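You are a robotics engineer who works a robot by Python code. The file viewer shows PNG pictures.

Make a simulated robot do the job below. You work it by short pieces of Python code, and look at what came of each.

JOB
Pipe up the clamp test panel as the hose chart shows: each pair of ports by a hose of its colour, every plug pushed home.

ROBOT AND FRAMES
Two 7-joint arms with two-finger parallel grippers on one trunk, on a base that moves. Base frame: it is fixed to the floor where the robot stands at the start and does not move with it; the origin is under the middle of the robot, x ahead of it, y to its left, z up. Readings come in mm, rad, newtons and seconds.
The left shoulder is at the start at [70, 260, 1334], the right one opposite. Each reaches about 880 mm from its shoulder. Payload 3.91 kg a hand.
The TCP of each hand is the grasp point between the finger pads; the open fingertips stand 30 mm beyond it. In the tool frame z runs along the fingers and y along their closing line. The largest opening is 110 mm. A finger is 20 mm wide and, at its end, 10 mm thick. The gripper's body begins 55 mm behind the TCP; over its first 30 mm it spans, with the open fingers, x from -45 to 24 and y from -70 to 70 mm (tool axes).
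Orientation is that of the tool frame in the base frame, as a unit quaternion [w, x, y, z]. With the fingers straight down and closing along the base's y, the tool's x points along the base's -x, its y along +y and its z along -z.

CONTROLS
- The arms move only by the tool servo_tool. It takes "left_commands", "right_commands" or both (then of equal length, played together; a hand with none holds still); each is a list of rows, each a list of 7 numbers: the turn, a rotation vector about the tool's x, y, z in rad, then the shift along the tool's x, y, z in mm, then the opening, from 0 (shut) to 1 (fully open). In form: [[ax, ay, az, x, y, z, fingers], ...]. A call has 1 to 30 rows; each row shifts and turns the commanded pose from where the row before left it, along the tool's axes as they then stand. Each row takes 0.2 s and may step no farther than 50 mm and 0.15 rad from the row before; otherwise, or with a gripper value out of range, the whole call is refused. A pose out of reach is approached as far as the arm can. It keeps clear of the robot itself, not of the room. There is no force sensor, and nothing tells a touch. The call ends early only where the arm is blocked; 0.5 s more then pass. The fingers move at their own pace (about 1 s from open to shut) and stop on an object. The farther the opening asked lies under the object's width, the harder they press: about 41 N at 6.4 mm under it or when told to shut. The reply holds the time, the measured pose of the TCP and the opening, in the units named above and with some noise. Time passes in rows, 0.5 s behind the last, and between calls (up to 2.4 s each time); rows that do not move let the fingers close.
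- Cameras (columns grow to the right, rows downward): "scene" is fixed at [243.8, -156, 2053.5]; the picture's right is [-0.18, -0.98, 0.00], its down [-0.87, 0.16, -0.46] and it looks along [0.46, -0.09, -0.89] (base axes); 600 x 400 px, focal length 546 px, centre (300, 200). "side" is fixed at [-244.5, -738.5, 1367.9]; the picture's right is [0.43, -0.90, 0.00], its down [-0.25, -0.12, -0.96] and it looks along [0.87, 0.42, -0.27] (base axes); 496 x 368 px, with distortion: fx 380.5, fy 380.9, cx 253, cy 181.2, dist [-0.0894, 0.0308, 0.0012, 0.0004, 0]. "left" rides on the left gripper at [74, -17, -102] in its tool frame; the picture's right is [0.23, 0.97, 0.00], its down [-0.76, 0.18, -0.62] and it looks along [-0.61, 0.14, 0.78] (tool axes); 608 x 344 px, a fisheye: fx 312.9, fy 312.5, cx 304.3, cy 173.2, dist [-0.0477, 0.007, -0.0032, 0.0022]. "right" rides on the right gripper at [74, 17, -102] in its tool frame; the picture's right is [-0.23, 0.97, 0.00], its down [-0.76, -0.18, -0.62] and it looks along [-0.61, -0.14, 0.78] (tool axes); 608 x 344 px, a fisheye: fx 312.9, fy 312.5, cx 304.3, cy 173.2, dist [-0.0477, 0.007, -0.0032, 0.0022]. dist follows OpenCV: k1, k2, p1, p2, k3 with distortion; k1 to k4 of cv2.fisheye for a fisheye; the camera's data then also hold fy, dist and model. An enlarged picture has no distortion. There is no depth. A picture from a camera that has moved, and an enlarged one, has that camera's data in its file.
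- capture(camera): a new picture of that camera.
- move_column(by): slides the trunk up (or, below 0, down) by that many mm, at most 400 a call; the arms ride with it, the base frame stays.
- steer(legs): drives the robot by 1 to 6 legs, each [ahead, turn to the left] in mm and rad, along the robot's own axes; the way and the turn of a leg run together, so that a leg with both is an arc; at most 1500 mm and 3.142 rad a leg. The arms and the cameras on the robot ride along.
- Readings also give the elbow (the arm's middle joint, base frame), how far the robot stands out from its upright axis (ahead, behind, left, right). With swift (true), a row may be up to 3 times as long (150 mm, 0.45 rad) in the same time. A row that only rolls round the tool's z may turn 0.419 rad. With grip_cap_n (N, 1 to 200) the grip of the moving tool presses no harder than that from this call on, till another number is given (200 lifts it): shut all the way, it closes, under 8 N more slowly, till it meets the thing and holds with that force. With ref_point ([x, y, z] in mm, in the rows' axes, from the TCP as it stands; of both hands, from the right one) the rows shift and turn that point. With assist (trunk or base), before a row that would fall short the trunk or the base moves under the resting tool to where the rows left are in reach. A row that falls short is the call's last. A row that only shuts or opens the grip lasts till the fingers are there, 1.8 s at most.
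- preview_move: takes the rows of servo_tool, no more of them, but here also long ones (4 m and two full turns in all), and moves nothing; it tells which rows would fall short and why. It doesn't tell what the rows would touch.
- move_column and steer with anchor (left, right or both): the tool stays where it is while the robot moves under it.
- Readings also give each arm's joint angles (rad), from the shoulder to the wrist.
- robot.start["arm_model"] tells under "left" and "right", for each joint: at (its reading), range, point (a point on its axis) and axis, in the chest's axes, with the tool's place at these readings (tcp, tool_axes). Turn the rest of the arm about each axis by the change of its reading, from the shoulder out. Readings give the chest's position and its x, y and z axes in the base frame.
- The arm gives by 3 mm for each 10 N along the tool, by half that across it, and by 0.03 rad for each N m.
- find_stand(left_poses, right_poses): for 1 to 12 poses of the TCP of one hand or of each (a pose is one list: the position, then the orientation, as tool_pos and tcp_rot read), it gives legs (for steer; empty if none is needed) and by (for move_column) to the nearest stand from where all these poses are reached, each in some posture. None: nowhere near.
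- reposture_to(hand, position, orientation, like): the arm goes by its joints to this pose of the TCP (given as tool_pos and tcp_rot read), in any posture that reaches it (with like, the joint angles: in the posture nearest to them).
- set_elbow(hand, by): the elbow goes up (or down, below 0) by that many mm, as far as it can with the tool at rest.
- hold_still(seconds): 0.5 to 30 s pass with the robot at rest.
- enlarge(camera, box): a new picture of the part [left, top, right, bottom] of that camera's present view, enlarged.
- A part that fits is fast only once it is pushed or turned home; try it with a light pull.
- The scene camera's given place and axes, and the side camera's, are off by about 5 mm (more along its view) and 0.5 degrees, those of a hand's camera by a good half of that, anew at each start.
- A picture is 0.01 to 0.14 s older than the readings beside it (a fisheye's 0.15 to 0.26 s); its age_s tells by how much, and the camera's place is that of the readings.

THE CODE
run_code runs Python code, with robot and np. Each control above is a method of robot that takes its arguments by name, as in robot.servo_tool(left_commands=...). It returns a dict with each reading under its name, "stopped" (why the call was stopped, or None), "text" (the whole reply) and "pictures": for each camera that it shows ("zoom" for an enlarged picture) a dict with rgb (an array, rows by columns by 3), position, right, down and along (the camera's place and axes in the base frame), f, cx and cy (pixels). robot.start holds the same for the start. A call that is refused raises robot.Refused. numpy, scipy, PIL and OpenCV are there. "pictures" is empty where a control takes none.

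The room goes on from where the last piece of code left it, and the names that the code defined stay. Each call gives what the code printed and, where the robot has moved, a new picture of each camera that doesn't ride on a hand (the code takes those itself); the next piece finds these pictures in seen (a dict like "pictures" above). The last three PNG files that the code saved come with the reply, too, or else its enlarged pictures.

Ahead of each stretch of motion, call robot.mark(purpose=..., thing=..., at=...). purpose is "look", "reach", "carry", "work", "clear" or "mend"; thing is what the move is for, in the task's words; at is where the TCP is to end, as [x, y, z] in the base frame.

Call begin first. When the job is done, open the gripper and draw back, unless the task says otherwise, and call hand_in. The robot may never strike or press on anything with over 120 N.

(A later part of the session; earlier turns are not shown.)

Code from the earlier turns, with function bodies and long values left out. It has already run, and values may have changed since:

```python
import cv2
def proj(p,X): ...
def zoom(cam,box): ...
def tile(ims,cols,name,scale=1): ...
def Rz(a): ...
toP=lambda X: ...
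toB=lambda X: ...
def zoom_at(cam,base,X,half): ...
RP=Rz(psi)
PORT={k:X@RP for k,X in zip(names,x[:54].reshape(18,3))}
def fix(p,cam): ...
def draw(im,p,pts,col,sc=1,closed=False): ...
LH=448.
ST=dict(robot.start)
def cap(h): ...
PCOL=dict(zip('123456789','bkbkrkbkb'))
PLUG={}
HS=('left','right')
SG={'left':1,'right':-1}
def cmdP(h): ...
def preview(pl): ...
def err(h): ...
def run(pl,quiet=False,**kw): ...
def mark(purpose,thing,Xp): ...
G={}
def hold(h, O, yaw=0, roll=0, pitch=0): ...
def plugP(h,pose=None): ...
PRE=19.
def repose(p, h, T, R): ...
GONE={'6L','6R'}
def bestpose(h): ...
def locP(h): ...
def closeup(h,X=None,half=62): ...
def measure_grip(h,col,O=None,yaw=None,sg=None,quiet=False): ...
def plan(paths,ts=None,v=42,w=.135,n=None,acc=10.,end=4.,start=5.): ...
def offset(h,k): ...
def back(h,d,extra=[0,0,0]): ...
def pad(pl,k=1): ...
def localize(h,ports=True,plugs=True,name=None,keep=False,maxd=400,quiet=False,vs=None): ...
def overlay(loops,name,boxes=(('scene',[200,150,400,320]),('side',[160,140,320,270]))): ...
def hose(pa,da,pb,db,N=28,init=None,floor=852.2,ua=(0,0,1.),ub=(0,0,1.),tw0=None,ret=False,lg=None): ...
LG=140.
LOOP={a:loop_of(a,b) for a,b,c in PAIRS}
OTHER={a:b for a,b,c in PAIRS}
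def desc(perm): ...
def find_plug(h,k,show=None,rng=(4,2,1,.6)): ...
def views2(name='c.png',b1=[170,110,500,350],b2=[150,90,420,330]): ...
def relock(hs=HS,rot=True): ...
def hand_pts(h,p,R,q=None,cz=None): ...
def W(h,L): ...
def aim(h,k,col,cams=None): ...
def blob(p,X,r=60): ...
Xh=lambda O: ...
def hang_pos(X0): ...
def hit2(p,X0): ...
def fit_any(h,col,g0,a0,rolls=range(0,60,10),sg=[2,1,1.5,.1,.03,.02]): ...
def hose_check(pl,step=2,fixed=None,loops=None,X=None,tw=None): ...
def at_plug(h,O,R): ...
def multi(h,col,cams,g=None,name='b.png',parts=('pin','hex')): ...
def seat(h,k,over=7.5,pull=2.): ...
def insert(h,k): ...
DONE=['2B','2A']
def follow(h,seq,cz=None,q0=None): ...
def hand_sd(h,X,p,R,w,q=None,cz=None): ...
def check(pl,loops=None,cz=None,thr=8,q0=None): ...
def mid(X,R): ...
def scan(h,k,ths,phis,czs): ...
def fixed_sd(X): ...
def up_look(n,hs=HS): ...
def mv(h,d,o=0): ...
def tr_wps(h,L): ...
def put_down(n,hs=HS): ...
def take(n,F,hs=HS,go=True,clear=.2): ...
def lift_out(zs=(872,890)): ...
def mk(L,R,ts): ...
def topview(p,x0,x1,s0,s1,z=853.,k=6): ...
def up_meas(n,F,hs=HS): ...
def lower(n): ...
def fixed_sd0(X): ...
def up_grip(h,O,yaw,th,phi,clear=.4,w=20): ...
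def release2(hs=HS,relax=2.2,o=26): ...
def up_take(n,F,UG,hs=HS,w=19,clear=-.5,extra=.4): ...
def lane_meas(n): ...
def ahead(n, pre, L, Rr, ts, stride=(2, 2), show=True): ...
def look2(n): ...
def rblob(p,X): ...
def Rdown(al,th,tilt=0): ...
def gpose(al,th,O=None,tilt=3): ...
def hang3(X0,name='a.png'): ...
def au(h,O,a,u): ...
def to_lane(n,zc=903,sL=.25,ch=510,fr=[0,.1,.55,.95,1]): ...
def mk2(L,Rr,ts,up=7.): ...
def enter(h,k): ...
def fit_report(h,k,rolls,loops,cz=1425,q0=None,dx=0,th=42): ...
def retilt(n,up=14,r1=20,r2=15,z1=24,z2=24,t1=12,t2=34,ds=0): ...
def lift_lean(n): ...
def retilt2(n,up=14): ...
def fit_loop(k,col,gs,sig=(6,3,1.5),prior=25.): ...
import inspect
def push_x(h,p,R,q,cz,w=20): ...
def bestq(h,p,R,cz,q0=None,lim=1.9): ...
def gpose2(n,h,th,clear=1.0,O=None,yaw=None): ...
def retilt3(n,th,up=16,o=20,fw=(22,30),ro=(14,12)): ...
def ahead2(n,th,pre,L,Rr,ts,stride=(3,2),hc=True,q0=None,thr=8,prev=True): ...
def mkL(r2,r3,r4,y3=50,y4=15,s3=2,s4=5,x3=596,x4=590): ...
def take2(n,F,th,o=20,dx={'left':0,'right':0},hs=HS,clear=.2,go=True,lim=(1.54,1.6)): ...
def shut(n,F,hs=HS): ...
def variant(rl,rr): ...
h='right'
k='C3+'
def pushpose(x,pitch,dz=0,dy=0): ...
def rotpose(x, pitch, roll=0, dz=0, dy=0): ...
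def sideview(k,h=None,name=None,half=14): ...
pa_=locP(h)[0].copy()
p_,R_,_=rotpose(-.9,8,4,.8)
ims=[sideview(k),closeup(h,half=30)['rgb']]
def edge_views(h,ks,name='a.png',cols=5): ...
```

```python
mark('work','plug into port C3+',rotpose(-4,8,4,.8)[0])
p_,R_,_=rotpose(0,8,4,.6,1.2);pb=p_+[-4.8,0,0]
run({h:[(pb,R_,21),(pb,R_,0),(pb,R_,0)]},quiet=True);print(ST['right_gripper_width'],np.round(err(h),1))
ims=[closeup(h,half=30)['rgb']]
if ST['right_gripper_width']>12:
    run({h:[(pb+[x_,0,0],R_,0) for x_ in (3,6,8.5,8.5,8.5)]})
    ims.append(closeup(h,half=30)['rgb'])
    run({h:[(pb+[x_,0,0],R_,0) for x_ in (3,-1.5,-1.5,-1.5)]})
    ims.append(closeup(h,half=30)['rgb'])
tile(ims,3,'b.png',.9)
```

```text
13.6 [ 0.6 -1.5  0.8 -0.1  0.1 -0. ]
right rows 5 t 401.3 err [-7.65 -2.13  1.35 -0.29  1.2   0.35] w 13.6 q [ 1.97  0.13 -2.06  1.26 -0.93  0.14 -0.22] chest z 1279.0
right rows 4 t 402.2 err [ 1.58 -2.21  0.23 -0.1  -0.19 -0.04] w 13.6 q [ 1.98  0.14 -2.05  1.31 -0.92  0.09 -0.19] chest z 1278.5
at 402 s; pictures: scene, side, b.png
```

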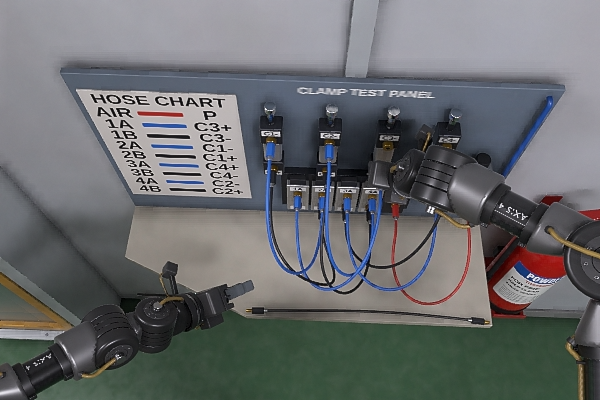

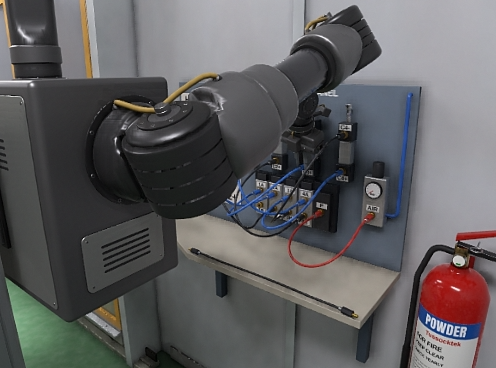

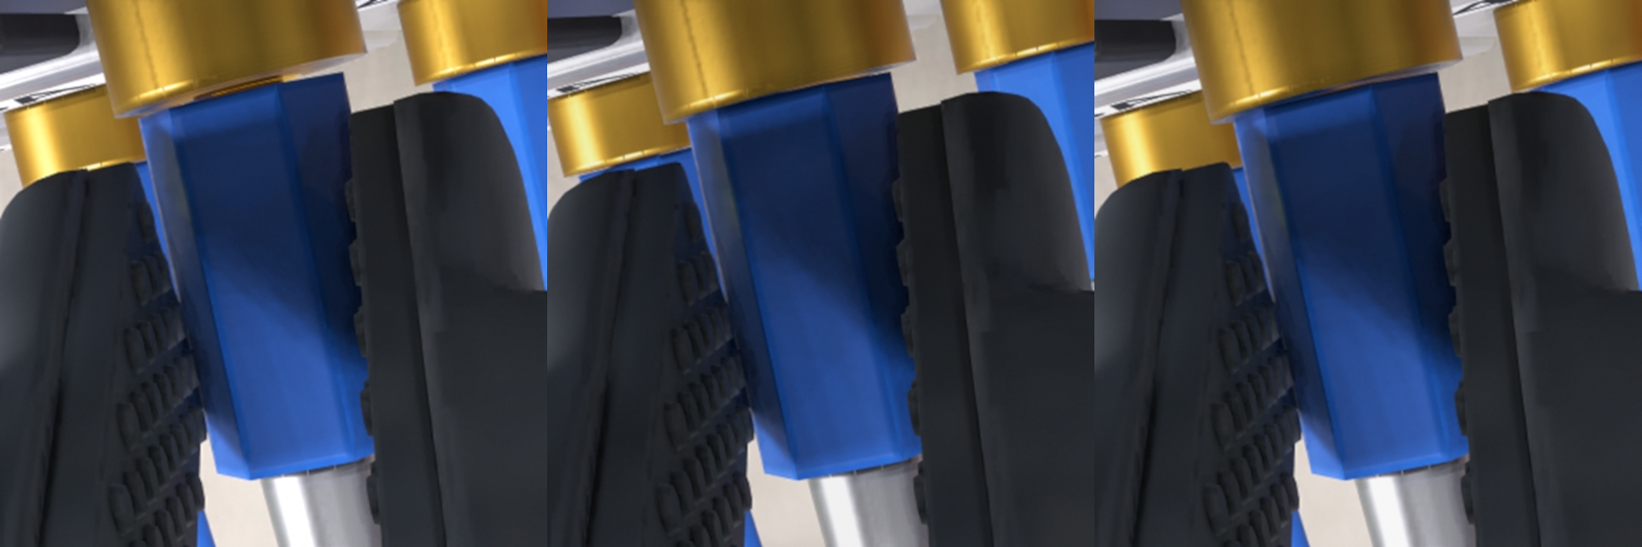

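```python
p_,R_=cmdP(h);p_=p_+[1.8,-1.,0]
mark('clear','plug in port C3+',p_);run({h:[(p_,R_,0),(p_,R_,24)]},quiet=True);G.pop(h,None);DONE.append('1A')
edge_views('right',['C3+','C1+','C2+'],cols=3)
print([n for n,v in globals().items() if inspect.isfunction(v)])
print(LOOP.keys())
```

```text
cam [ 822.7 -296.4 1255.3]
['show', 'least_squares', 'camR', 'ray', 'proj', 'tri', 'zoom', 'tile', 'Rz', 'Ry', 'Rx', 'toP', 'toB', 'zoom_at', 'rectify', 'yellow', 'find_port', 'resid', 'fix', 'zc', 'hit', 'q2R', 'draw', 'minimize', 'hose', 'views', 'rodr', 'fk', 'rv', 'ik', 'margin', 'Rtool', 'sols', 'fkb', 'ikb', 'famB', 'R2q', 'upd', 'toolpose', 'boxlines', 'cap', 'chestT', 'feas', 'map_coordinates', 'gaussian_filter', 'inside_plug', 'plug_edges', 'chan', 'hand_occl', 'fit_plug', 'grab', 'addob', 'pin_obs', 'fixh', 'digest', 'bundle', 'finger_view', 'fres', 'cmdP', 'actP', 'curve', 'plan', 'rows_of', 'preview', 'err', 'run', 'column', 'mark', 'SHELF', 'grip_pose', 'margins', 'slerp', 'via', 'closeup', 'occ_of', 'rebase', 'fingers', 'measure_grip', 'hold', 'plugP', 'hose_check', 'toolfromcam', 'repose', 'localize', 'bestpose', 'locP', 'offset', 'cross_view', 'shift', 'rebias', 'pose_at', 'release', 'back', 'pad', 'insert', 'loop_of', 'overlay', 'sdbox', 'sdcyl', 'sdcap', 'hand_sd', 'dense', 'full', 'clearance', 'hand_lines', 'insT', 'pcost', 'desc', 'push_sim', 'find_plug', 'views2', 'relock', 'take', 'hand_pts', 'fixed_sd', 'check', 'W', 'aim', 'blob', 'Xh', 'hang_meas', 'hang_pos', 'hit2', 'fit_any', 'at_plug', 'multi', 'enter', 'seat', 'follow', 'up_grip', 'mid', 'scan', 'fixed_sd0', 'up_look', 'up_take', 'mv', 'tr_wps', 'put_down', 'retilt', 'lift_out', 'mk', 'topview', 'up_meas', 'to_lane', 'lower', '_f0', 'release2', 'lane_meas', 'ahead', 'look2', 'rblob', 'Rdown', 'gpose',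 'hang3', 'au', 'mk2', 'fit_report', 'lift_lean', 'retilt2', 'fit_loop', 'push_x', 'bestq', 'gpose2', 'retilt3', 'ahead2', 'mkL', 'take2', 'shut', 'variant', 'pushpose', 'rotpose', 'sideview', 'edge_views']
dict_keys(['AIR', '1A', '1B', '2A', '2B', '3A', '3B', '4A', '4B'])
at 403 s; pictures: scene, side, a.png
```

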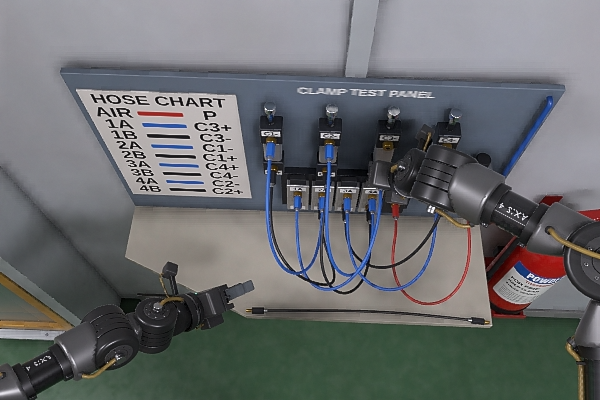

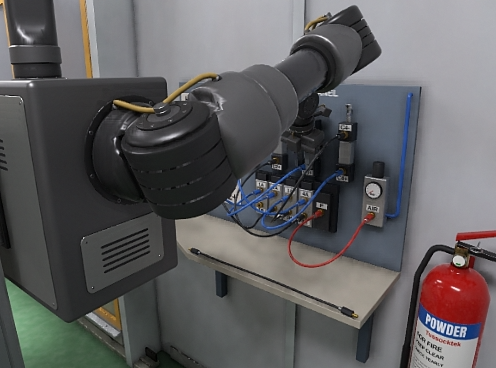

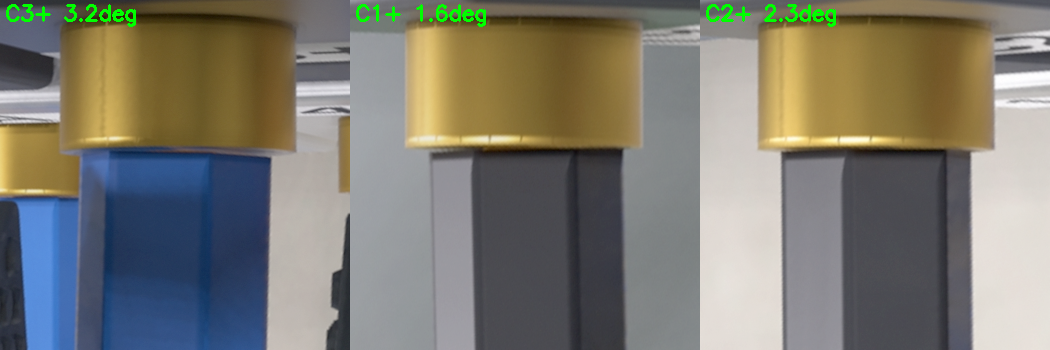

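```python
gs=[fix(zoom('scene',[240,150,420,320]),'scene'),fix(zoom('side',[200,140,330,260]),'side')]
LOOP['1A']=fit_loop('1A','b',gs,sig=(8,4,2))
L2B=LOOP['2B'].copy()
overlay([LOOP[a] for a in ('1A','2B','4B','2A','4A')],'a.png',boxes=(('scene',[240,150,420,320]),('side',[200,140,330,260])))
for th in (35,38,42):
    print('th',th)
    fit_report('left','1B',[-60,-70,-80,-90],DONE,cz=1279,q0=[1.1,.6,-1.4,1.4,-.2,.2,-.6],th=th)
    fit_report('right','C3-',[-5,0,5,10],DONE,cz=1279,q0=[2.2,.1,-2,2.2,-1.1,-.2,.6],th=th)
```

```text
1A [-10.4  18.9  11.8  -7.9  -8.6  -0.5]
th 35
1B -60 m 0.99 fix 49 
1B -70 m 0.99 fix 54 
1B -80 m 0.96 fix 54 
1B -90 m 0.91 fix 49 
C3- -5 m 0.33 fix 52 
C3- 0 m 0.37 fix 52 
C3- 5 m 0.41 fix 52 
C3- 10 m 0.45 fix 52 
th 38
1B -60 m 1.00 fix 52 
1B -70 m 0.99 fix 56 
1B -80 m 0.97 fix 61 
1B -90 m 0.92 fix 49 
C3- -5 m 0.34 fix 56 
C3- 0 m 0.38 fix 56 
C3- 5 m 0.42 fix 56 
C3- 10 m 0.45 fix 56 
th 42
1B -60 m 1.01 fix 52 
1B -70 m 1.00 fix 56 
1B -80 m 0.97 fix 60 
1B -90 m 0.93 fix 49 
C3- -5 m 0.35 fix 62 
C3- 0 m 0.39 fix 62 
C3- 5 m 0.42 fix 62 
C3- 10 m 0.46 fix 62
at 403 s; pictures: a.png
```

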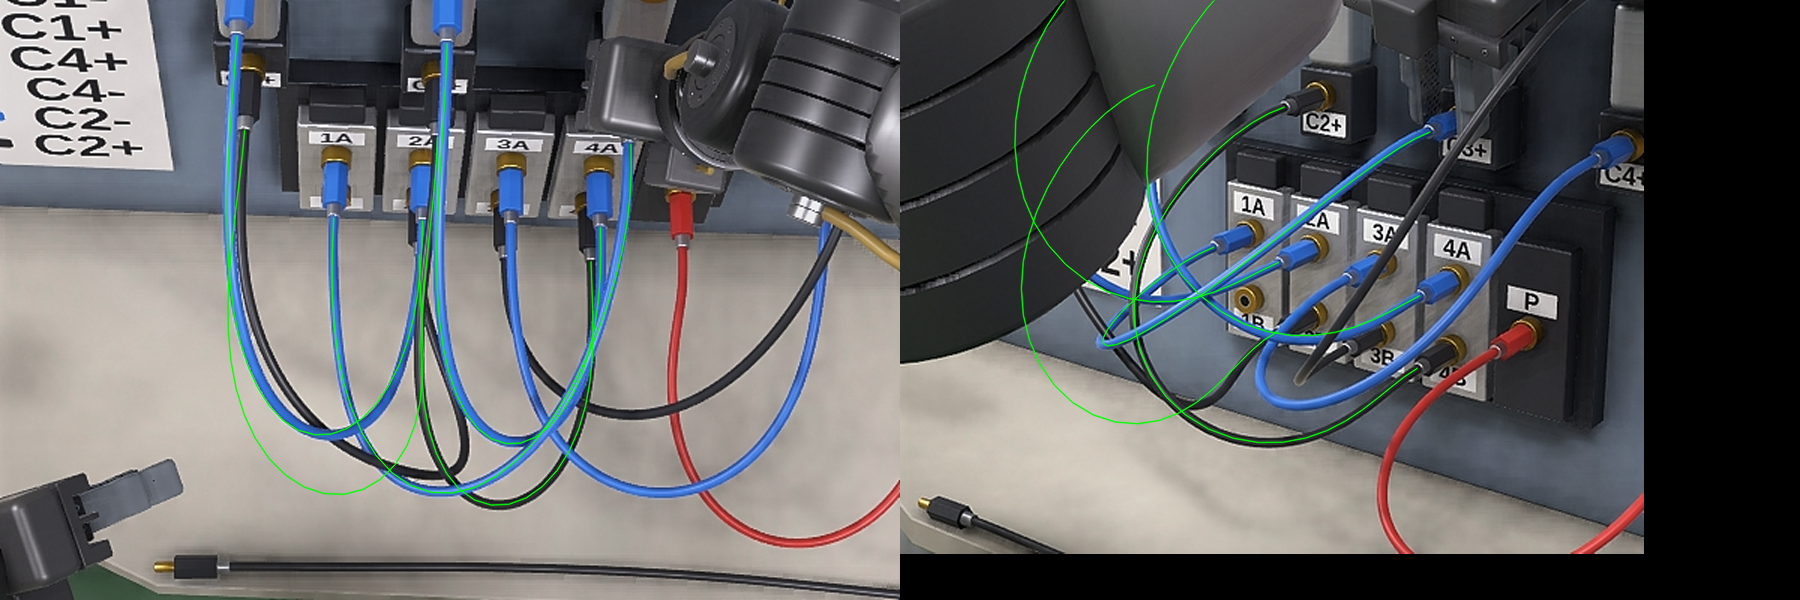

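```python
t_=np.linspace(0,1,len(L2B));LOOP['2B']=L2B+np.outer(np.sin(np.pi*t_)**2,[0,-38,19.]);LOOP['2B']=fit_loop('2B','k',gs,sig=(5,3,1.5))
overlay([LOOP[a] for a in ('2B',)],'a.png',boxes=(('scene',[240,150,420,320]),('side',[200,140,330,260])))
BACK=19.;TH8=35
relock()
def fakeG(n,th):
    for h in HS:
        p,R=gpose2(n,h,th);O=PLUG[n+h[0].upper()][0];G[h]=((O-p)@R,R.T@Rz(np.pi/2*SG[h]))
fakeG('8',TH8);print(G['left'][0],G['right'][0])
try:
    g8={h:gpose2('8',h,TH8,yaw=PLUG['8'+h[0].upper()][1]) for h in HS};o=24
    pR,RR=cmdP('right');pL,RL=cmdP('left')
    wr=[(*back('right',26,[-4,0,0]),o),(*hold('right',[735,-252,1150],0,10),o),(*hold('right',[625,-275,1110],0,10),o),(*hold('right',[588,-330,1035],0,10),o),(*hold('right',[580,-390,978],-18,8),o),(*hold('right',[588,-455,932],-52,8),o),(*hold('right',[600,-496,897],-86,7),o),(g8['right'][0]+[0,0,15],g8['right'][1],o)]
    wl=[(pL,RL,o),(pL,RL,o),(*hold('left',[632,14,991],-3,-46),o),(*hold('left',[612,10,984],2,-36),o),(*hold('left',[590,5,966],17,-22),o),(*hold('left',[592,2,932],50,-10),o),(*hold('left',[602,7,897],85,-7),o),(g8['left'][0]+[0,0,15],g8['left'][1],o)]
finally: G.clear()
pre=pad(plan({'left':wl,'right':wr},ts=[.05,.16,.33,.48,.6,.75,.9,1]),2)
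q=check(pre);print(len(pre['left']),preview({h:pre[h][:-2][::-1][::2][::-1] for h in HS}))
```

```text
2B [-0.7 -5.9 22.9 -1.3 -9.3 -6.4]
[ 8.723 -0.    36.386] [ 8.724  0.    36.385]
left margin 0.10@11 panel 79@24 q [ 1.6 -0.2 -2.4  1.3 -1.3  0.2  1.4] near: 22:-2 2B/neck, 23:-18 2B/neck, 24:-22 4B/wrist, 25:-22 4B/wrist, 26:-22 4B/wrist
right margin 0.02@10 panel 23@0 q [ 1.7  0.1 -2.5  1.5 -1.3  0.1  1.5] near: 22:-4 AIR/rail, 23:-13 AIR/rail, 24:-13 3A/wrist, 25:-13 3A/wrist, 26:-13 3A/wrist
hand-hand 51 at 20
27 every row is in reach
at 403 s; pictures: scene, side, a.png
```

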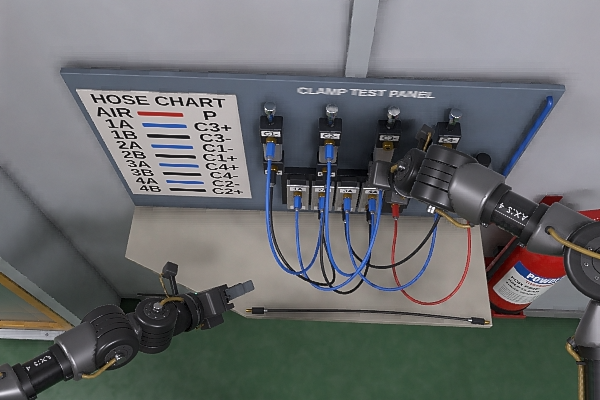

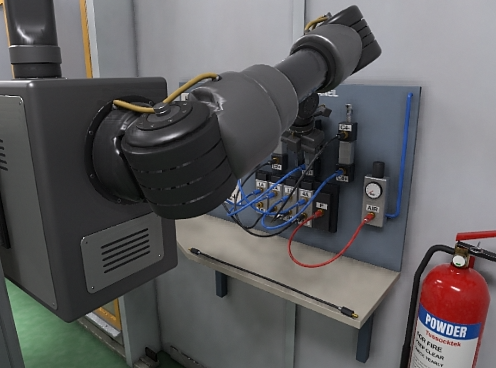

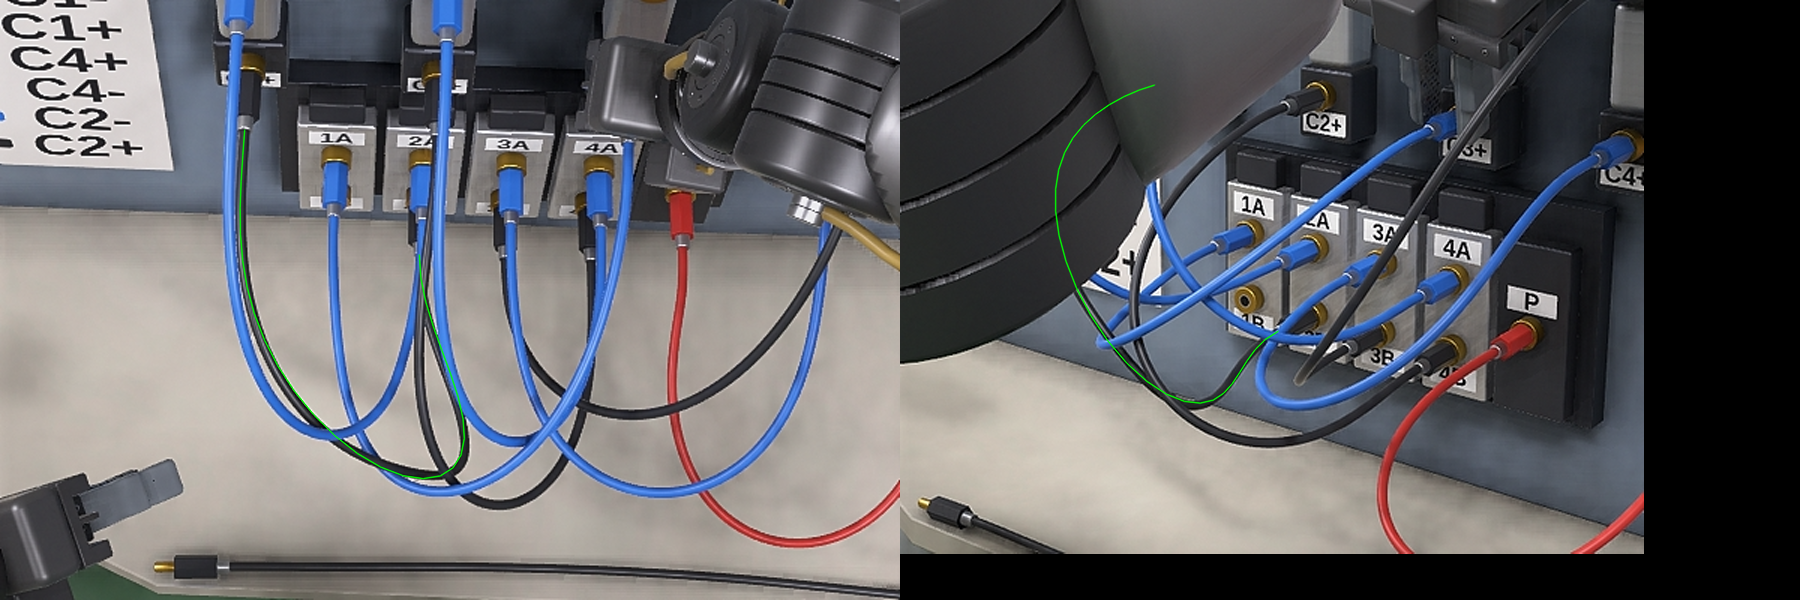

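```python
t=preview(pre);print(t)
if t.startswith('every'):
    mark('reach','black hose',pre['left'][-1][0]);run(pre)
    F=look2('8');views2()
    for h in HS:
        p,R=locP(h);print(h,'plug in tool',np.round((F[h][0][0]-p)@R,1))
```

```text
every row is in reach
left rows 27 t 409.4 err [-0.82  0.78 -0.48  0.12  0.01 -0.28] w 24.3 q [ 1.61 -0.17 -2.41  1.3  -1.37  0.18  1.41] chest z 1278.3
right rows 27 t 409.4 err [ 0.72 -0.28 -0.09 -0.1  -0.15  0.26] w 23.8 q [ 1.66  0.07 -2.48  1.54 -1.28  0.11  1.52] chest z 1278.3
left seen 8L:0.4 
   loc-reading [ 2.11 -1.53  0.99] loc-cam [-0.4   0.24 -1.  ] loc-cmd [ 1.29 -0.77  0.5 ] [ 0.09 -0.   -0.26] sd [0.28 0.28 0.45]
right seen 8R:0.4 
   loc-reading [ 0.88  1.82 -0.83] loc-cam [-0.11  0.16  0.7 ] loc-cmd [ 1.65  1.54 -0.93] [-0.09 -0.23  0.34] sd [0.26 0.28 0.45]
8L moved [-0.1   0.02  0.  ] yaw 92.7 68 0.1
8R moved [-0.08 -0.    0.  ] yaw -94.8 62 0.07
left plug in tool [ 0.5 -1.4 49.6]
right plug in tool [ 2.   1.8 48.9]
at 409 s; pictures: scene, side, a.png, c.png
```

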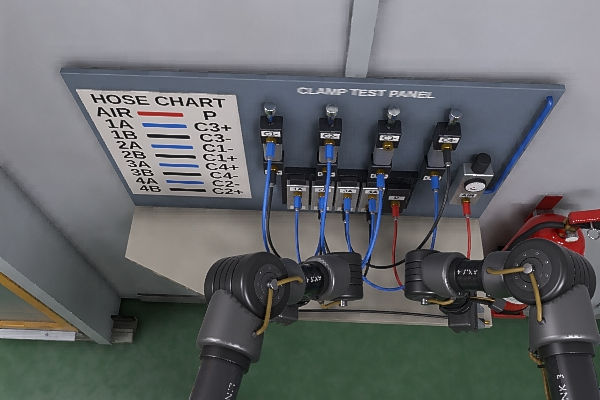

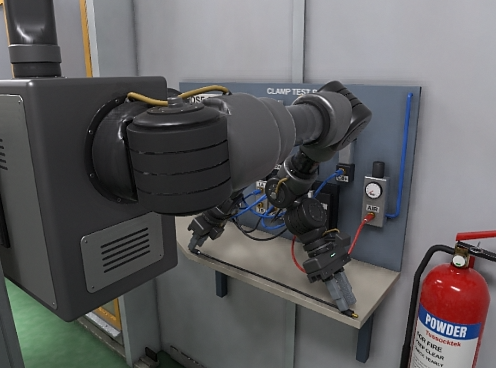

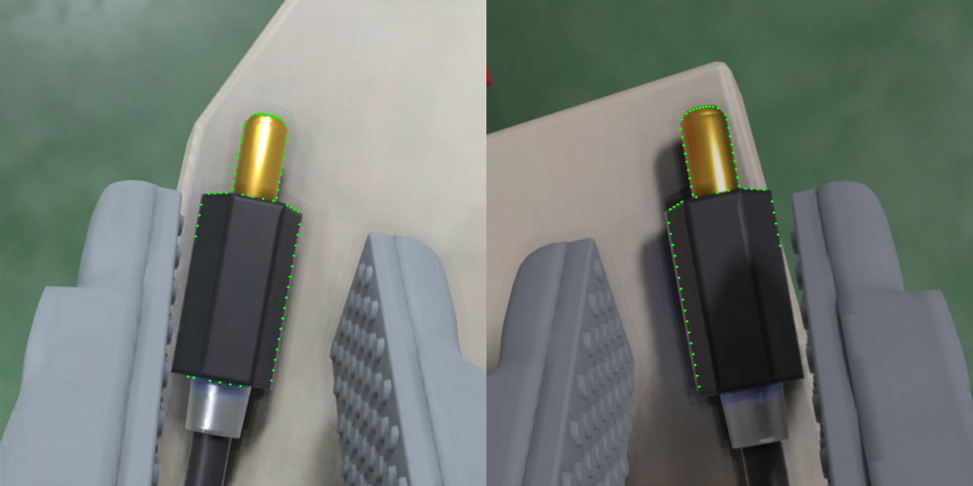

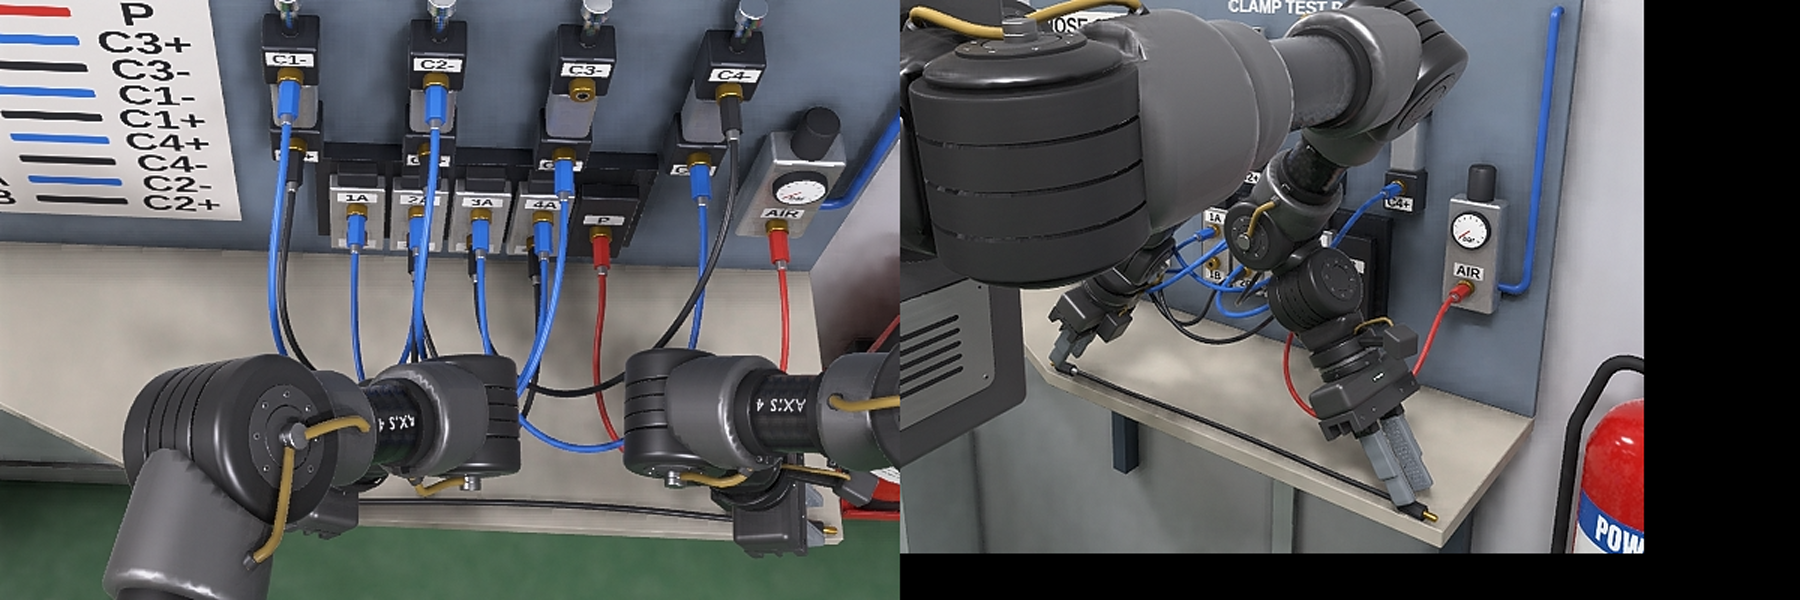

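```python
mark('reach','black hose',g8['left'][0])
gp=take2('8',F,TH8,o=24,clear=0.,lim=(1.5,1.67))
F2=look2('8');dd={}
for h in HS:
    p,R=locP(h);g=(F2[h][0][0]-p)@R;e=p-gp[h][0];dd[h]=g[1]*R[:,1]+[0,0,-np.clip(e[2],-.3,.8)];print(h,'plug in tool',np.round(g,1),'err',np.round(e,1),np.round(dd[h],1))
if max(np.linalg.norm(v) for v in dd.values())<3:
    run({h:[mv(h,dd[h],0)]*2 for h in HS});ims=[]
    for h in HS:
        k='8'+h[0].upper();GONE.add(k);localize(h);G[h],o=measure_grip(h,PCOL['8'],*F2[h][0]);ims.append(o['big'])
    tile(ims,2,'a.png',.8)
```

```text
left move [ -1.2   0.8 -16.5]
right move [ -1.5  -1.6 -15.1]
every row is in reach
left rows 4 t 410.5 err [-0.54  0.99  1.45  0.23  0.39 -0.  ] w 24.1 q [ 1.57 -0.18 -2.43  1.25 -1.36  0.18  1.4 ] chest z 1278.5
right rows 4 t 410.5 err [-0.57 -0.81  2.05  0.19  0.19 -0.26] w 23.9 q [ 1.63  0.07 -2.49  1.5  -1.28  0.11  1.51] chest z 1278.5
left seen 8L:0.4 
   loc-reading [ 0.87 -0.86  0.12] loc-cam [ 1.25 -0.13 -0.1 ] loc-cmd [0.37 0.08 1.54] [0.09 0.24 0.02] sd [0.27 0.27 0.45]
right seen 8R:0.3 
   loc-reading [ 0.69  1.76 -0.22] loc-cam [-0.34  0.08  0.07] loc-cmd [0.06 0.95 1.84] [ 0.18  0.3  -0.33] sd [0.25 0.28 0.45]
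8L moved [-0.09 -0.06  0.01] yaw 92.5 77 0.12
8R moved [-0.05  0.1   0.01] yaw -94.8 73 0.14
left plug in tool [ 8.3 -0.3 36.8] err [0.5 0.1 1.5] [-0.3 -0.  -0.8]
right plug in tool [ 9.  -0.2 37.5] err [0.2 0.9 1.9] [ 0.2 -0.  -0.8]
left rows 2 t 411.5 err [-0.03  1.02  2.22  0.53  0.02 -0.05] w 14.2 q [ 1.57 -0.18 -2.43  1.25 -1.37  0.18  1.41] chest z 1278.4
right rows 2 t 411.5 err [ 0.08  0.21  1.31 -0.06  0.07 -0.31] w 14.2 q [ 1.63  0.07 -2.49  1.5  -1.28  0.11  1.52] chest z 1278.4
left seen  
   loc-reading [-0.06 -0.18  0.33] loc-cam [ 0.06  0.18 -0.33] loc-cmd [-0.13  0.78  2.52] [ 0.38  0.09 -0.02] sd [0.7  0.7  0.45]
left plug in tool [ 8.098 -0.33  36.934] axis [0.815 0.    0.579] fit [0.71 0.33 0.  ] [ 0. -0. -0.] 43 0.13
right seen  
   loc-reading [0.52 0.37 0.45] loc-cam [-0.52 -0.37 -0.45] loc-cmd [0.64 0.61 1.74] [ 0.01  0.   -0.23] sd [0.7  0.7  0.45]
right plug in tool [ 9.658 -0.588 36.953] axis [ 0.819 -0.     0.573] fit [0.54 0.59 0.  ] [-0. -0.  0.] 38 0.09
at 412 s; pictures: scene, side, a.png
```

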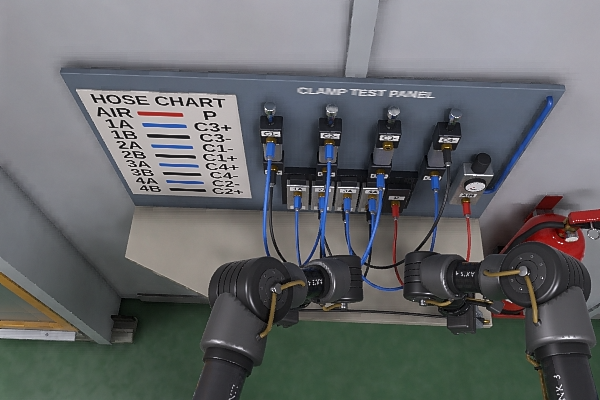

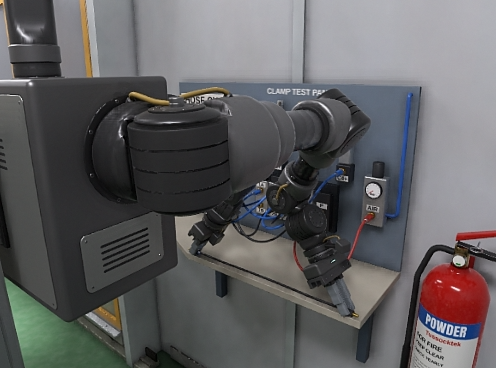

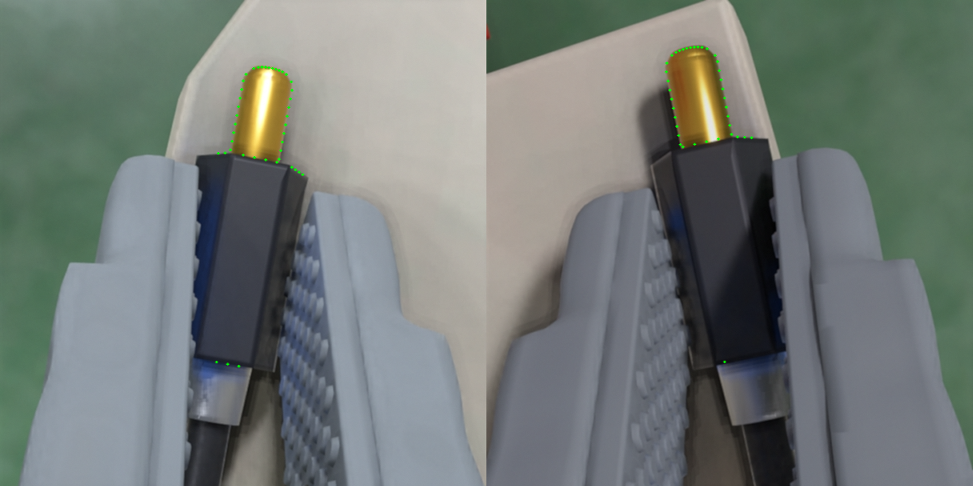

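```python
import time
from scipy.spatial import cKDTree
from scipy import sparse
from scipy.sparse.linalg import splu
NR=28;hh_=LH/NR;Bb=LG**3/hh_
def msim(X,ends,iters=6,step=2.5):
    # X: (rods,29,3); ends: (rods,4,3)=pa,da,pb,db ; damped Gauss-Newton steps with point contacts
    n=len(X);m=NR+3;Y=np.concatenate([(ends[:,0]-hh_*ends[:,1])[:,None],ends[:,0][:,None],X[:,1:-1],ends[:,2][:,None],(ends[:,2]-hh_*ends[:,3])[:,None]],1)
    free=np.zeros((n,m,3),bool);free[:,2:-2]=True;fi=np.flatnonzero(free.ravel())
    D2=sparse.diags([1,-2,1],[0,1,2],(m-2,m));w=np.ones(m-2);w[[0,-1]]=2;Kb=sparse.kron(sparse.eye(n),sparse.kron(D2.T@sparse.diags(w)@D2*Bb/hh_**2,sparse.eye(3))).tocsr()
    fr=np.arange(4)/4;ii=np.repeat(np.arange(1,m-2),4);ff=np.tile(fr,m-3)
    for it in range(iters):
        y=Y.ravel();g=Kb@y;g[2::3]+=hh_
        e=Y[:,1:]-Y[:,:-1];l=np.linalg.norm(e,axis=2);t=e/l[...,None];idx=np.arange(n*m*3).reshape(n,m,3);ns=n*(m-1);ks=3e4
        Js=sparse.csr_matrix((np.concatenate([t,-t],2).ravel(),(np.repeat(np.arange(ns),6),np.concatenate([idx[:,1:],idx[:,:-1]],2).ravel())),(ns,n*m*3))
        g+=ks*Js.T@(l-hh_).ravel();H=Kb+ks*Js.T@Js
        Pp=(Y[:,ii]*(1-ff)[None,:,None]+Y[:,ii+1]*ff[None,:,None]).reshape(-1,3);rod=np.repeat(np.arange(n),len(ii));I=np.tile(ii,n);Ff=np.tile(ff,n)
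        pr=cKDTree(Pp).query_pairs(8.,output_type='ndarray');pr=pr[rod[pr[:,0]]!=rod[pr[:,1]]]
        if len(pr):
            a,b=pr.T;d=Pp[a]-Pp[b];dl=np.linalg.norm(d,axis=1);d/=dl[:,None];kc=1500.
            val=np.c_[d*(1-Ff[a])[:,None],d*Ff[a][:,None],-d*(1-Ff[b])[:,None],-d*Ff[b][:,None]];col=np.c_[idx[rod[a],I[a]],idx[rod[a],I[a]+1],idx[rod[b],I[b]],idx[rod[b],I[b]+1]]
            Jc=sparse.csr_matrix((val.ravel(),(np.repeat(np.arange(len(a)),12),col.ravel())),(len(a),n*m*3));g+=kc*Jc.T@(dl-8);H=H+kc*Jc.T@Jc
        H=(H+sparse.eye(n*m*3)*12).tocsr()[fi][:,fi];dx=-splu(H.tocsc()).solve(g[fi]);dx*=min(1,step/np.abs(dx).max());y=y.copy();y[fi]+=dx;Y=y.reshape(n,m,3)
    return Y[:,1:-1],g.reshape(n,m,3)
OTHERS=['2B','1A','4B','4A','2A','3A'];ex_=np.array([-1.,0,0])
E0=np.array([[PORT[a]-[34.5,0,0],ex_,PORT[OTHER[a]]-[34.5,0,0],ex_] for a in OTHERS]);X0=np.array([LOOP[a] for a in OTHERS])
t0=time.time();Xe,_=msim(X0,E0,60);print(time.time()-t0,[round(np.abs(a-b).max()) for a,b in zip(Xe,X0)])
overlay(list(Xe),'a.png',boxes=(('scene',[240,150,420,320]),('side',[200,140,330,260])))
im=cv2.resize(gs[0]['rgb'],None,fx=1.5,fy=1.5);im2=cv2.resize(gs[1]['rgb'],None,fx=1.5,fy=1.5)
for X in Xe: draw(im,gs[0],toB(X),(0,255,0),1.5);draw(im2,gs[1],toB(X),(0,255,0),1.5)
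tile([im,im2],2,'a.png');print(LG)
```

```text
0.34927845001220703 [33, 8, 11, 12, 13, 4]
140.0
at 412 s; pictures: a.png
```

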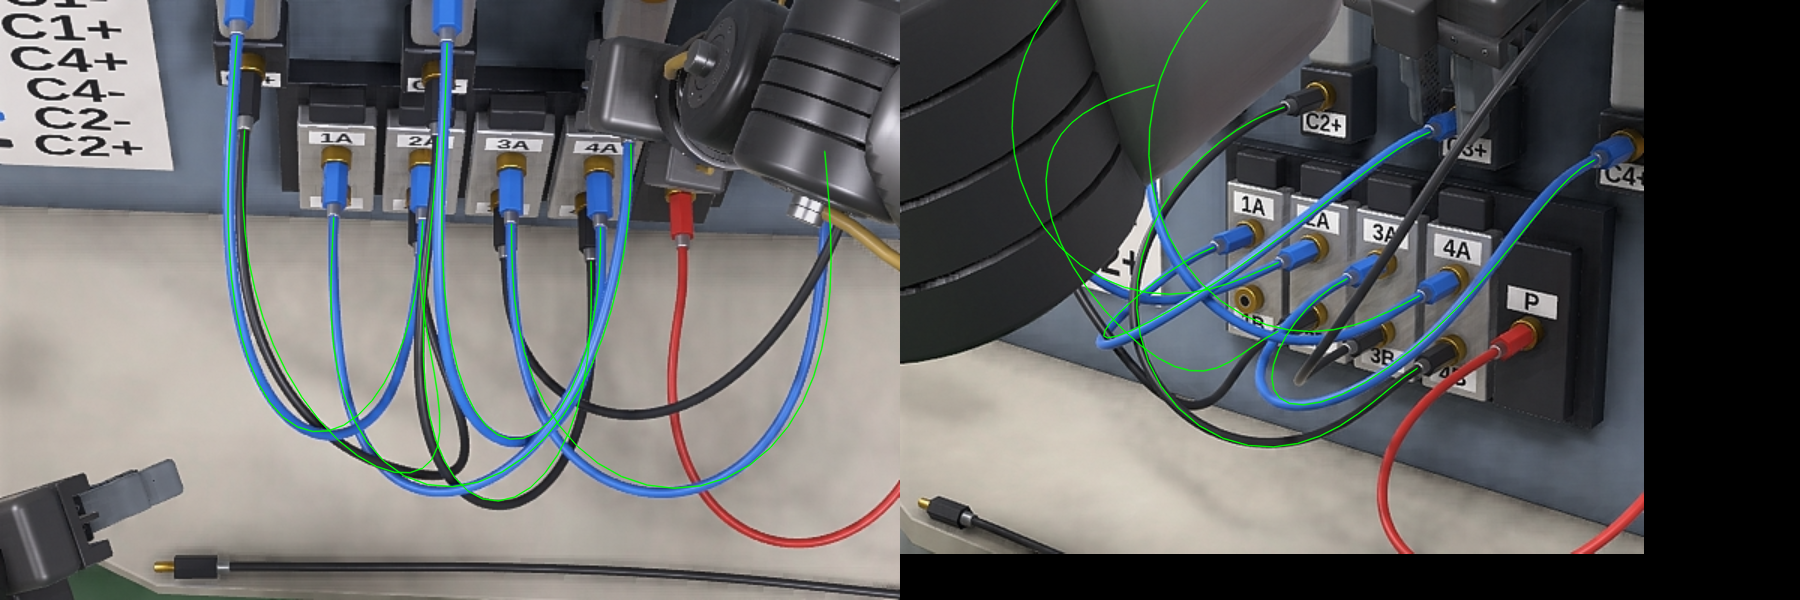

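```python
def simpath(way,nsub=25):
    # way: list of (OL,yawL,OR,yawR) plug fronts
    def en(w):
        aL=Rz(np.radians(w[1]))[:,0];aR=Rz(np.radians(w[3]))[:,0];return np.array([np.array(w[0])-35*aL,-aL,np.array(w[2])-35*aR,-aR])
    e=en(way[0]);X8=hose(*e);X=np.concatenate([Xe,X8[None]]);out=[]
    for w0,w1 in zip(way,way[1:]):
        ns=int(max(np.linalg.norm(np.subtract(w0[0],w1[0])),np.linalg.norm(np.subtract(w0[2],w1[2])),5)/2)
        for t in np.arange(1,ns+1)/ns:
            w=[np.array(a)*(1-t)+np.array(b)*t for a,b in zip(w0,w1)];e=en(w);X,g=msim(X,np.concatenate([E0,e[None]]),6)
        X,g=msim(X,np.concatenate([E0,e[None]]),30)
        fL=-(g[-1,0]+g[-1,1])*2.5e-4;fR=-(g[-1,-1]+g[-1,-2])*2.5e-4
        mL=np.cross(-hh_*e[1],-g[-1,0])*2.5e-7+np.cross(20*e[1],fL)*1e-3;mR=np.cross(-hh_*e[3],-g[-1,-1])*2.5e-7+np.cross(20*e[3],fR)*1e-3
        tt=np.diff(X,axis=1);tt/=np.linalg.norm(tt,axis=2)[...,None];rmin=hh_/np.linalg.norm(np.diff(tt,axis=1),axis=2).max(1)
        print(np.round(w1[0]),np.round(w1[2]),'FL',np.round(fL,2),'ML',np.round(mL,3),'FR',np.round(fR,2),'MR',np.round(mR,3),'moved',[int(np.linalg.norm(a-b,axis=1).max()) for a,b in zip(X,Xe)],'Rmin',int(rmin.min()));out.append(X.copy())
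    return out
PB=PORT['1B'];PD=PORT['C3-']
t0=time.time()
print('C3- first');oA=simpath([([610,0,975],15,[590,-320,1040],0),([615,-30,990],25,[650,-262,1160],0),([620,-40,990],25,PD,0),([690,-50,958],0,PD,0),(PB-[19,0,0],0,PD,0),(PB,0,PD,0)])
print('1B first');oB=simpath([([610,0,975],15,[590,-320,1040],0),([690,-45,958],0,[600,-270,1080],0),(PB,0,[610,-245,1110],0),(PB,0,[700,-246,1190],0),(PB,0,PD-[19,0,0],0),(PB,0,PD,0)])
print(time.time()-t0)
ims=[]
for o_ in (oA,oB):
    for g_ in gs:
        im=cv2.resize(g_['rgb'],None,fx=1.5,fy=1.5)//2
        for j,X in enumerate(o_[-1]): draw(im,g_,toB(X),(255,60,60) if j==6 else (0,255,0),1.5)
        ims.append(im)
tile(ims,2,'a.png')
```

```text
C3- first
[615 -30 990] [ 650 -262 1160] FL [ 0.01  0.02 -0.07] ML [ 0.002 -0.003  0.002] FR [-0.   -0.02 -0.05] MR [ 0.    -0.007  0.001] moved [0, 0, 0, 0, 1, 0] Rmin 66
[620 -40 990] [ 831. -246. 1210.] FL [ 0.06 -0.01 -0.01] ML [-0.002  0.005  0.011] FR [-0.06  0.01 -0.11] MR [ 0.    -0.01  -0.002] moved [0, 0, 0, 0, 1, 0] Rmin 60
[690 -50 958] [ 831. -246. 1210.] FL [ 0.06 -0.04 -0.  ] ML [0.    0.008 0.011] FR [-0.06  0.04 -0.12] MR [ 0.    -0.011 -0.004] moved [0, 0, 0, 0, 1, 0] Rmin 54
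[812. -80. 959.] [ 831. -246. 1210.] FL [-0.18 -0.05  0.01] ML [-0.     0.003  0.005] FR [-0.13  0.09 -0.22] MR [ 0.    -0.016 -0.007] moved [29, 22, 16, 34, 10, 0] Rmin 61
[831. -80. 959.] [ 831. -246. 1210.] FL [-0.25 -0.05  0.01] ML [-0.     0.003  0.005] FR [-0.15  0.12 -0.27] MR [ 0.    -0.019 -0.009] moved [38, 28, 24, 46, 15, 0] Rmin 57
1B first
[690 -45 958] [ 600 -270 1080] FL [-0.    0.   -0.07] ML [ 0.    -0.004  0.003] FR [ 0.   -0.   -0.06] MR [ 0.    -0.009 -0.004] moved [0, 0, 0, 0, 1, 0] Rmin 66
[831. -80. 959.] [ 610 -245 1110] FL [-0.06 -0.02 -0.05] ML [ 0.    -0.003  0.003] FR [ 0.06  0.02 -0.07] MR [ 0.    -0.014 -0.008] moved [0, 0, 0, 0, 1, 0] Rmin 49
[831. -80. 959.] [ 700 -246 1190] FL [-0.04 -0.03 -0.04] ML [ 0.    -0.     0.005] FR [ 0.02  0.03 -0.11] MR [ 0.    -0.015 -0.005] moved [3, 4, 1, 0, 1, 0] Rmin 57
[831. -80. 959.] [ 812. -246. 1210.] FL [-0.21 -0.13  0.02] ML [-0.     0.003  0.01 ] FR [-0.18  0.09 -0.3 ] MR [ 0.    -0.02  -0.006] moved [29, 39, 32, 21, 8, 0] Rmin 59
[831. -80. 959.] [ 831. -246. 1210.] FL [-0.22 -0.14  0.01] ML [-0.     0.003  0.011] FR [-0.2   0.07 -0.31] MR [ 0.    -0.021 -0.005] moved [31, 40, 35, 33, 10, 0] Rmin 54
28.886390924453735
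at 412 s; pictures: a.png
```

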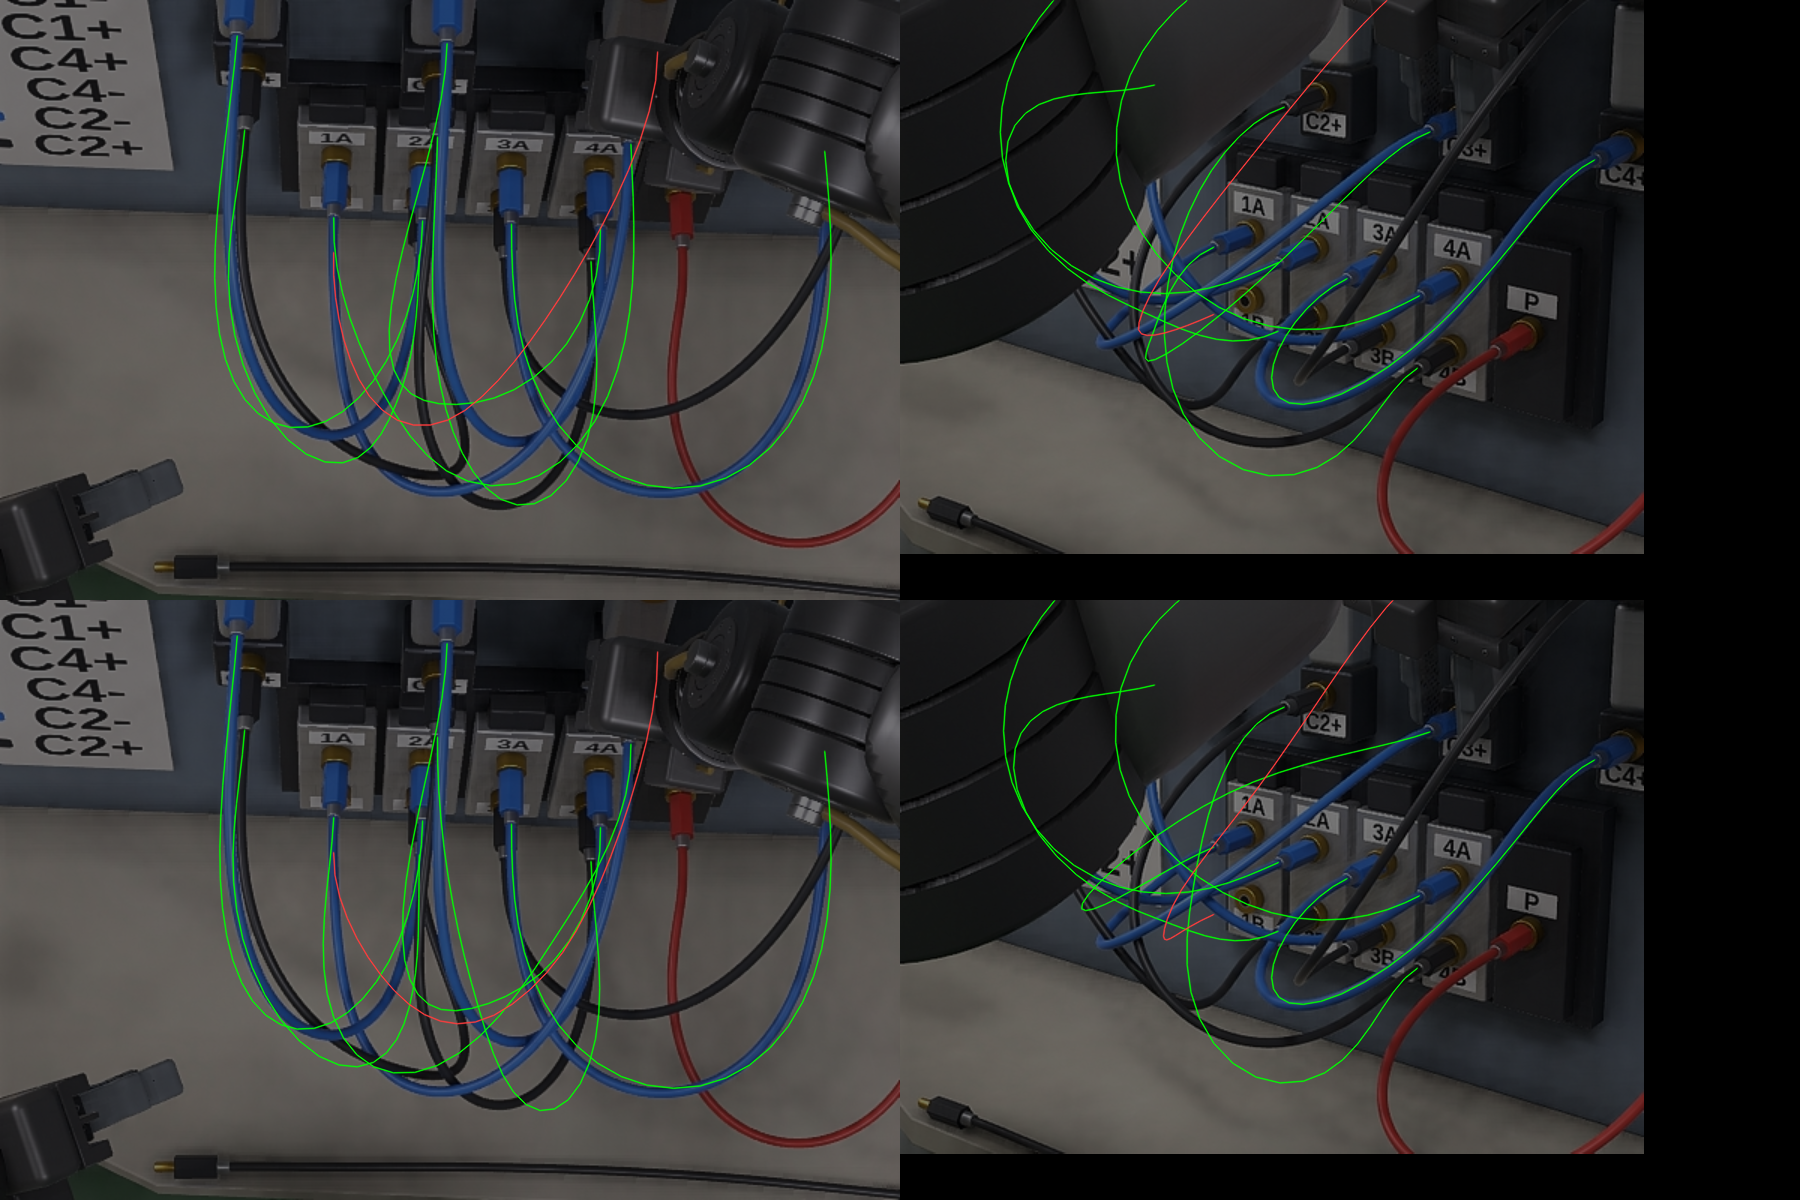

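```python
relock()
OL,OR=[plugP(h,cmdP(h))[0] for h in HS];print(OL,OR)
L=[([OL[0]-1,OL[1]-3,880],90,-2),([607,4,905],76,-7),([597,-2,932],52,-10),([593,-12,966],30,-22),([606,-26,984],25,-34),([616,-38,988],25,-42),([619,-42,989],25,-44),([620,-43,989],25,-45)]
Rr=[([OR[0]-.5,OR[1]+4,880],-91,2),([606,-488,905],-77,7),([597,-448,936],-50,8),([588,-380,988],-18,8),([610,-300,1092],0,10),([710,-255,1188],0,8),(PD-[36,0,0],0,6),(PD-[PRE,0,0],0,6)]
ts=[.05,.15,.29,.47,.66,.85,.96,1]
c=mk2(L,Rr,ts);check(c);Xs=hose_check(c,step=2);print(len(c['left']),preview({h:c[h][:-2] for h in HS}))
```

```text
[619.404  13.786 855.713] [ 617.016 -503.871  855.714]
left margin 0.10@15 panel 67@0 q [ 1.3  0.8 -1.6  2.4 -0.7 -1.2  0. ] near: 0:-26 4B/wrist, 1:-25 4B/wrist, 2:-20 2B/neck, 3:-6 2B/neck, 4:4 1A/body
right margin 0.06@14 panel 67@0 q [ 2.2  0.1 -2.   1.4 -1.1  0.1 -0.2] near: 0:-15 3A/wrist, 1:-14 3A/wrist, 2:-13 AIR/rail, 3:-0 AIR/rail
hand-hand 52 at 5
1: ch445 z845 tw-0.0 hand45 AIR:70 | 3: ch437 z844 tw-0.0 hand49 AIR:56 | 5: ch422 z854 tw-0.0 hand50 AIR:57 | 7: ch405 z873 tw-0.0 hand50 AIR:62 | 9: ch386 z892 tw-0.0 hand49 AIR:65 | 11: ch365 z913 tw-0.1 hand50 AIR:78 | 13: ch334 z934 tw-0.0 hand50 3A:102 | 15: ch293 z958 tw0.3 hand49 3A:85 | 17: ch276 z976 tw0.6 hand47 3B:86 | 19: ch289 z986 tw0.8 hand47 2B:83 | 21: ch320 z988 tw0.7 hand47 2B:78 | 23: ch342 z989 tw0.6 hand48 4A:71 | 25: ch346 z988 tw0.5 hand49 4A:66 | 26: ch346 z988 tw0.5 hand49 4A:66
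27 every row is in reach
at 412 s; pictures: scene, side
```

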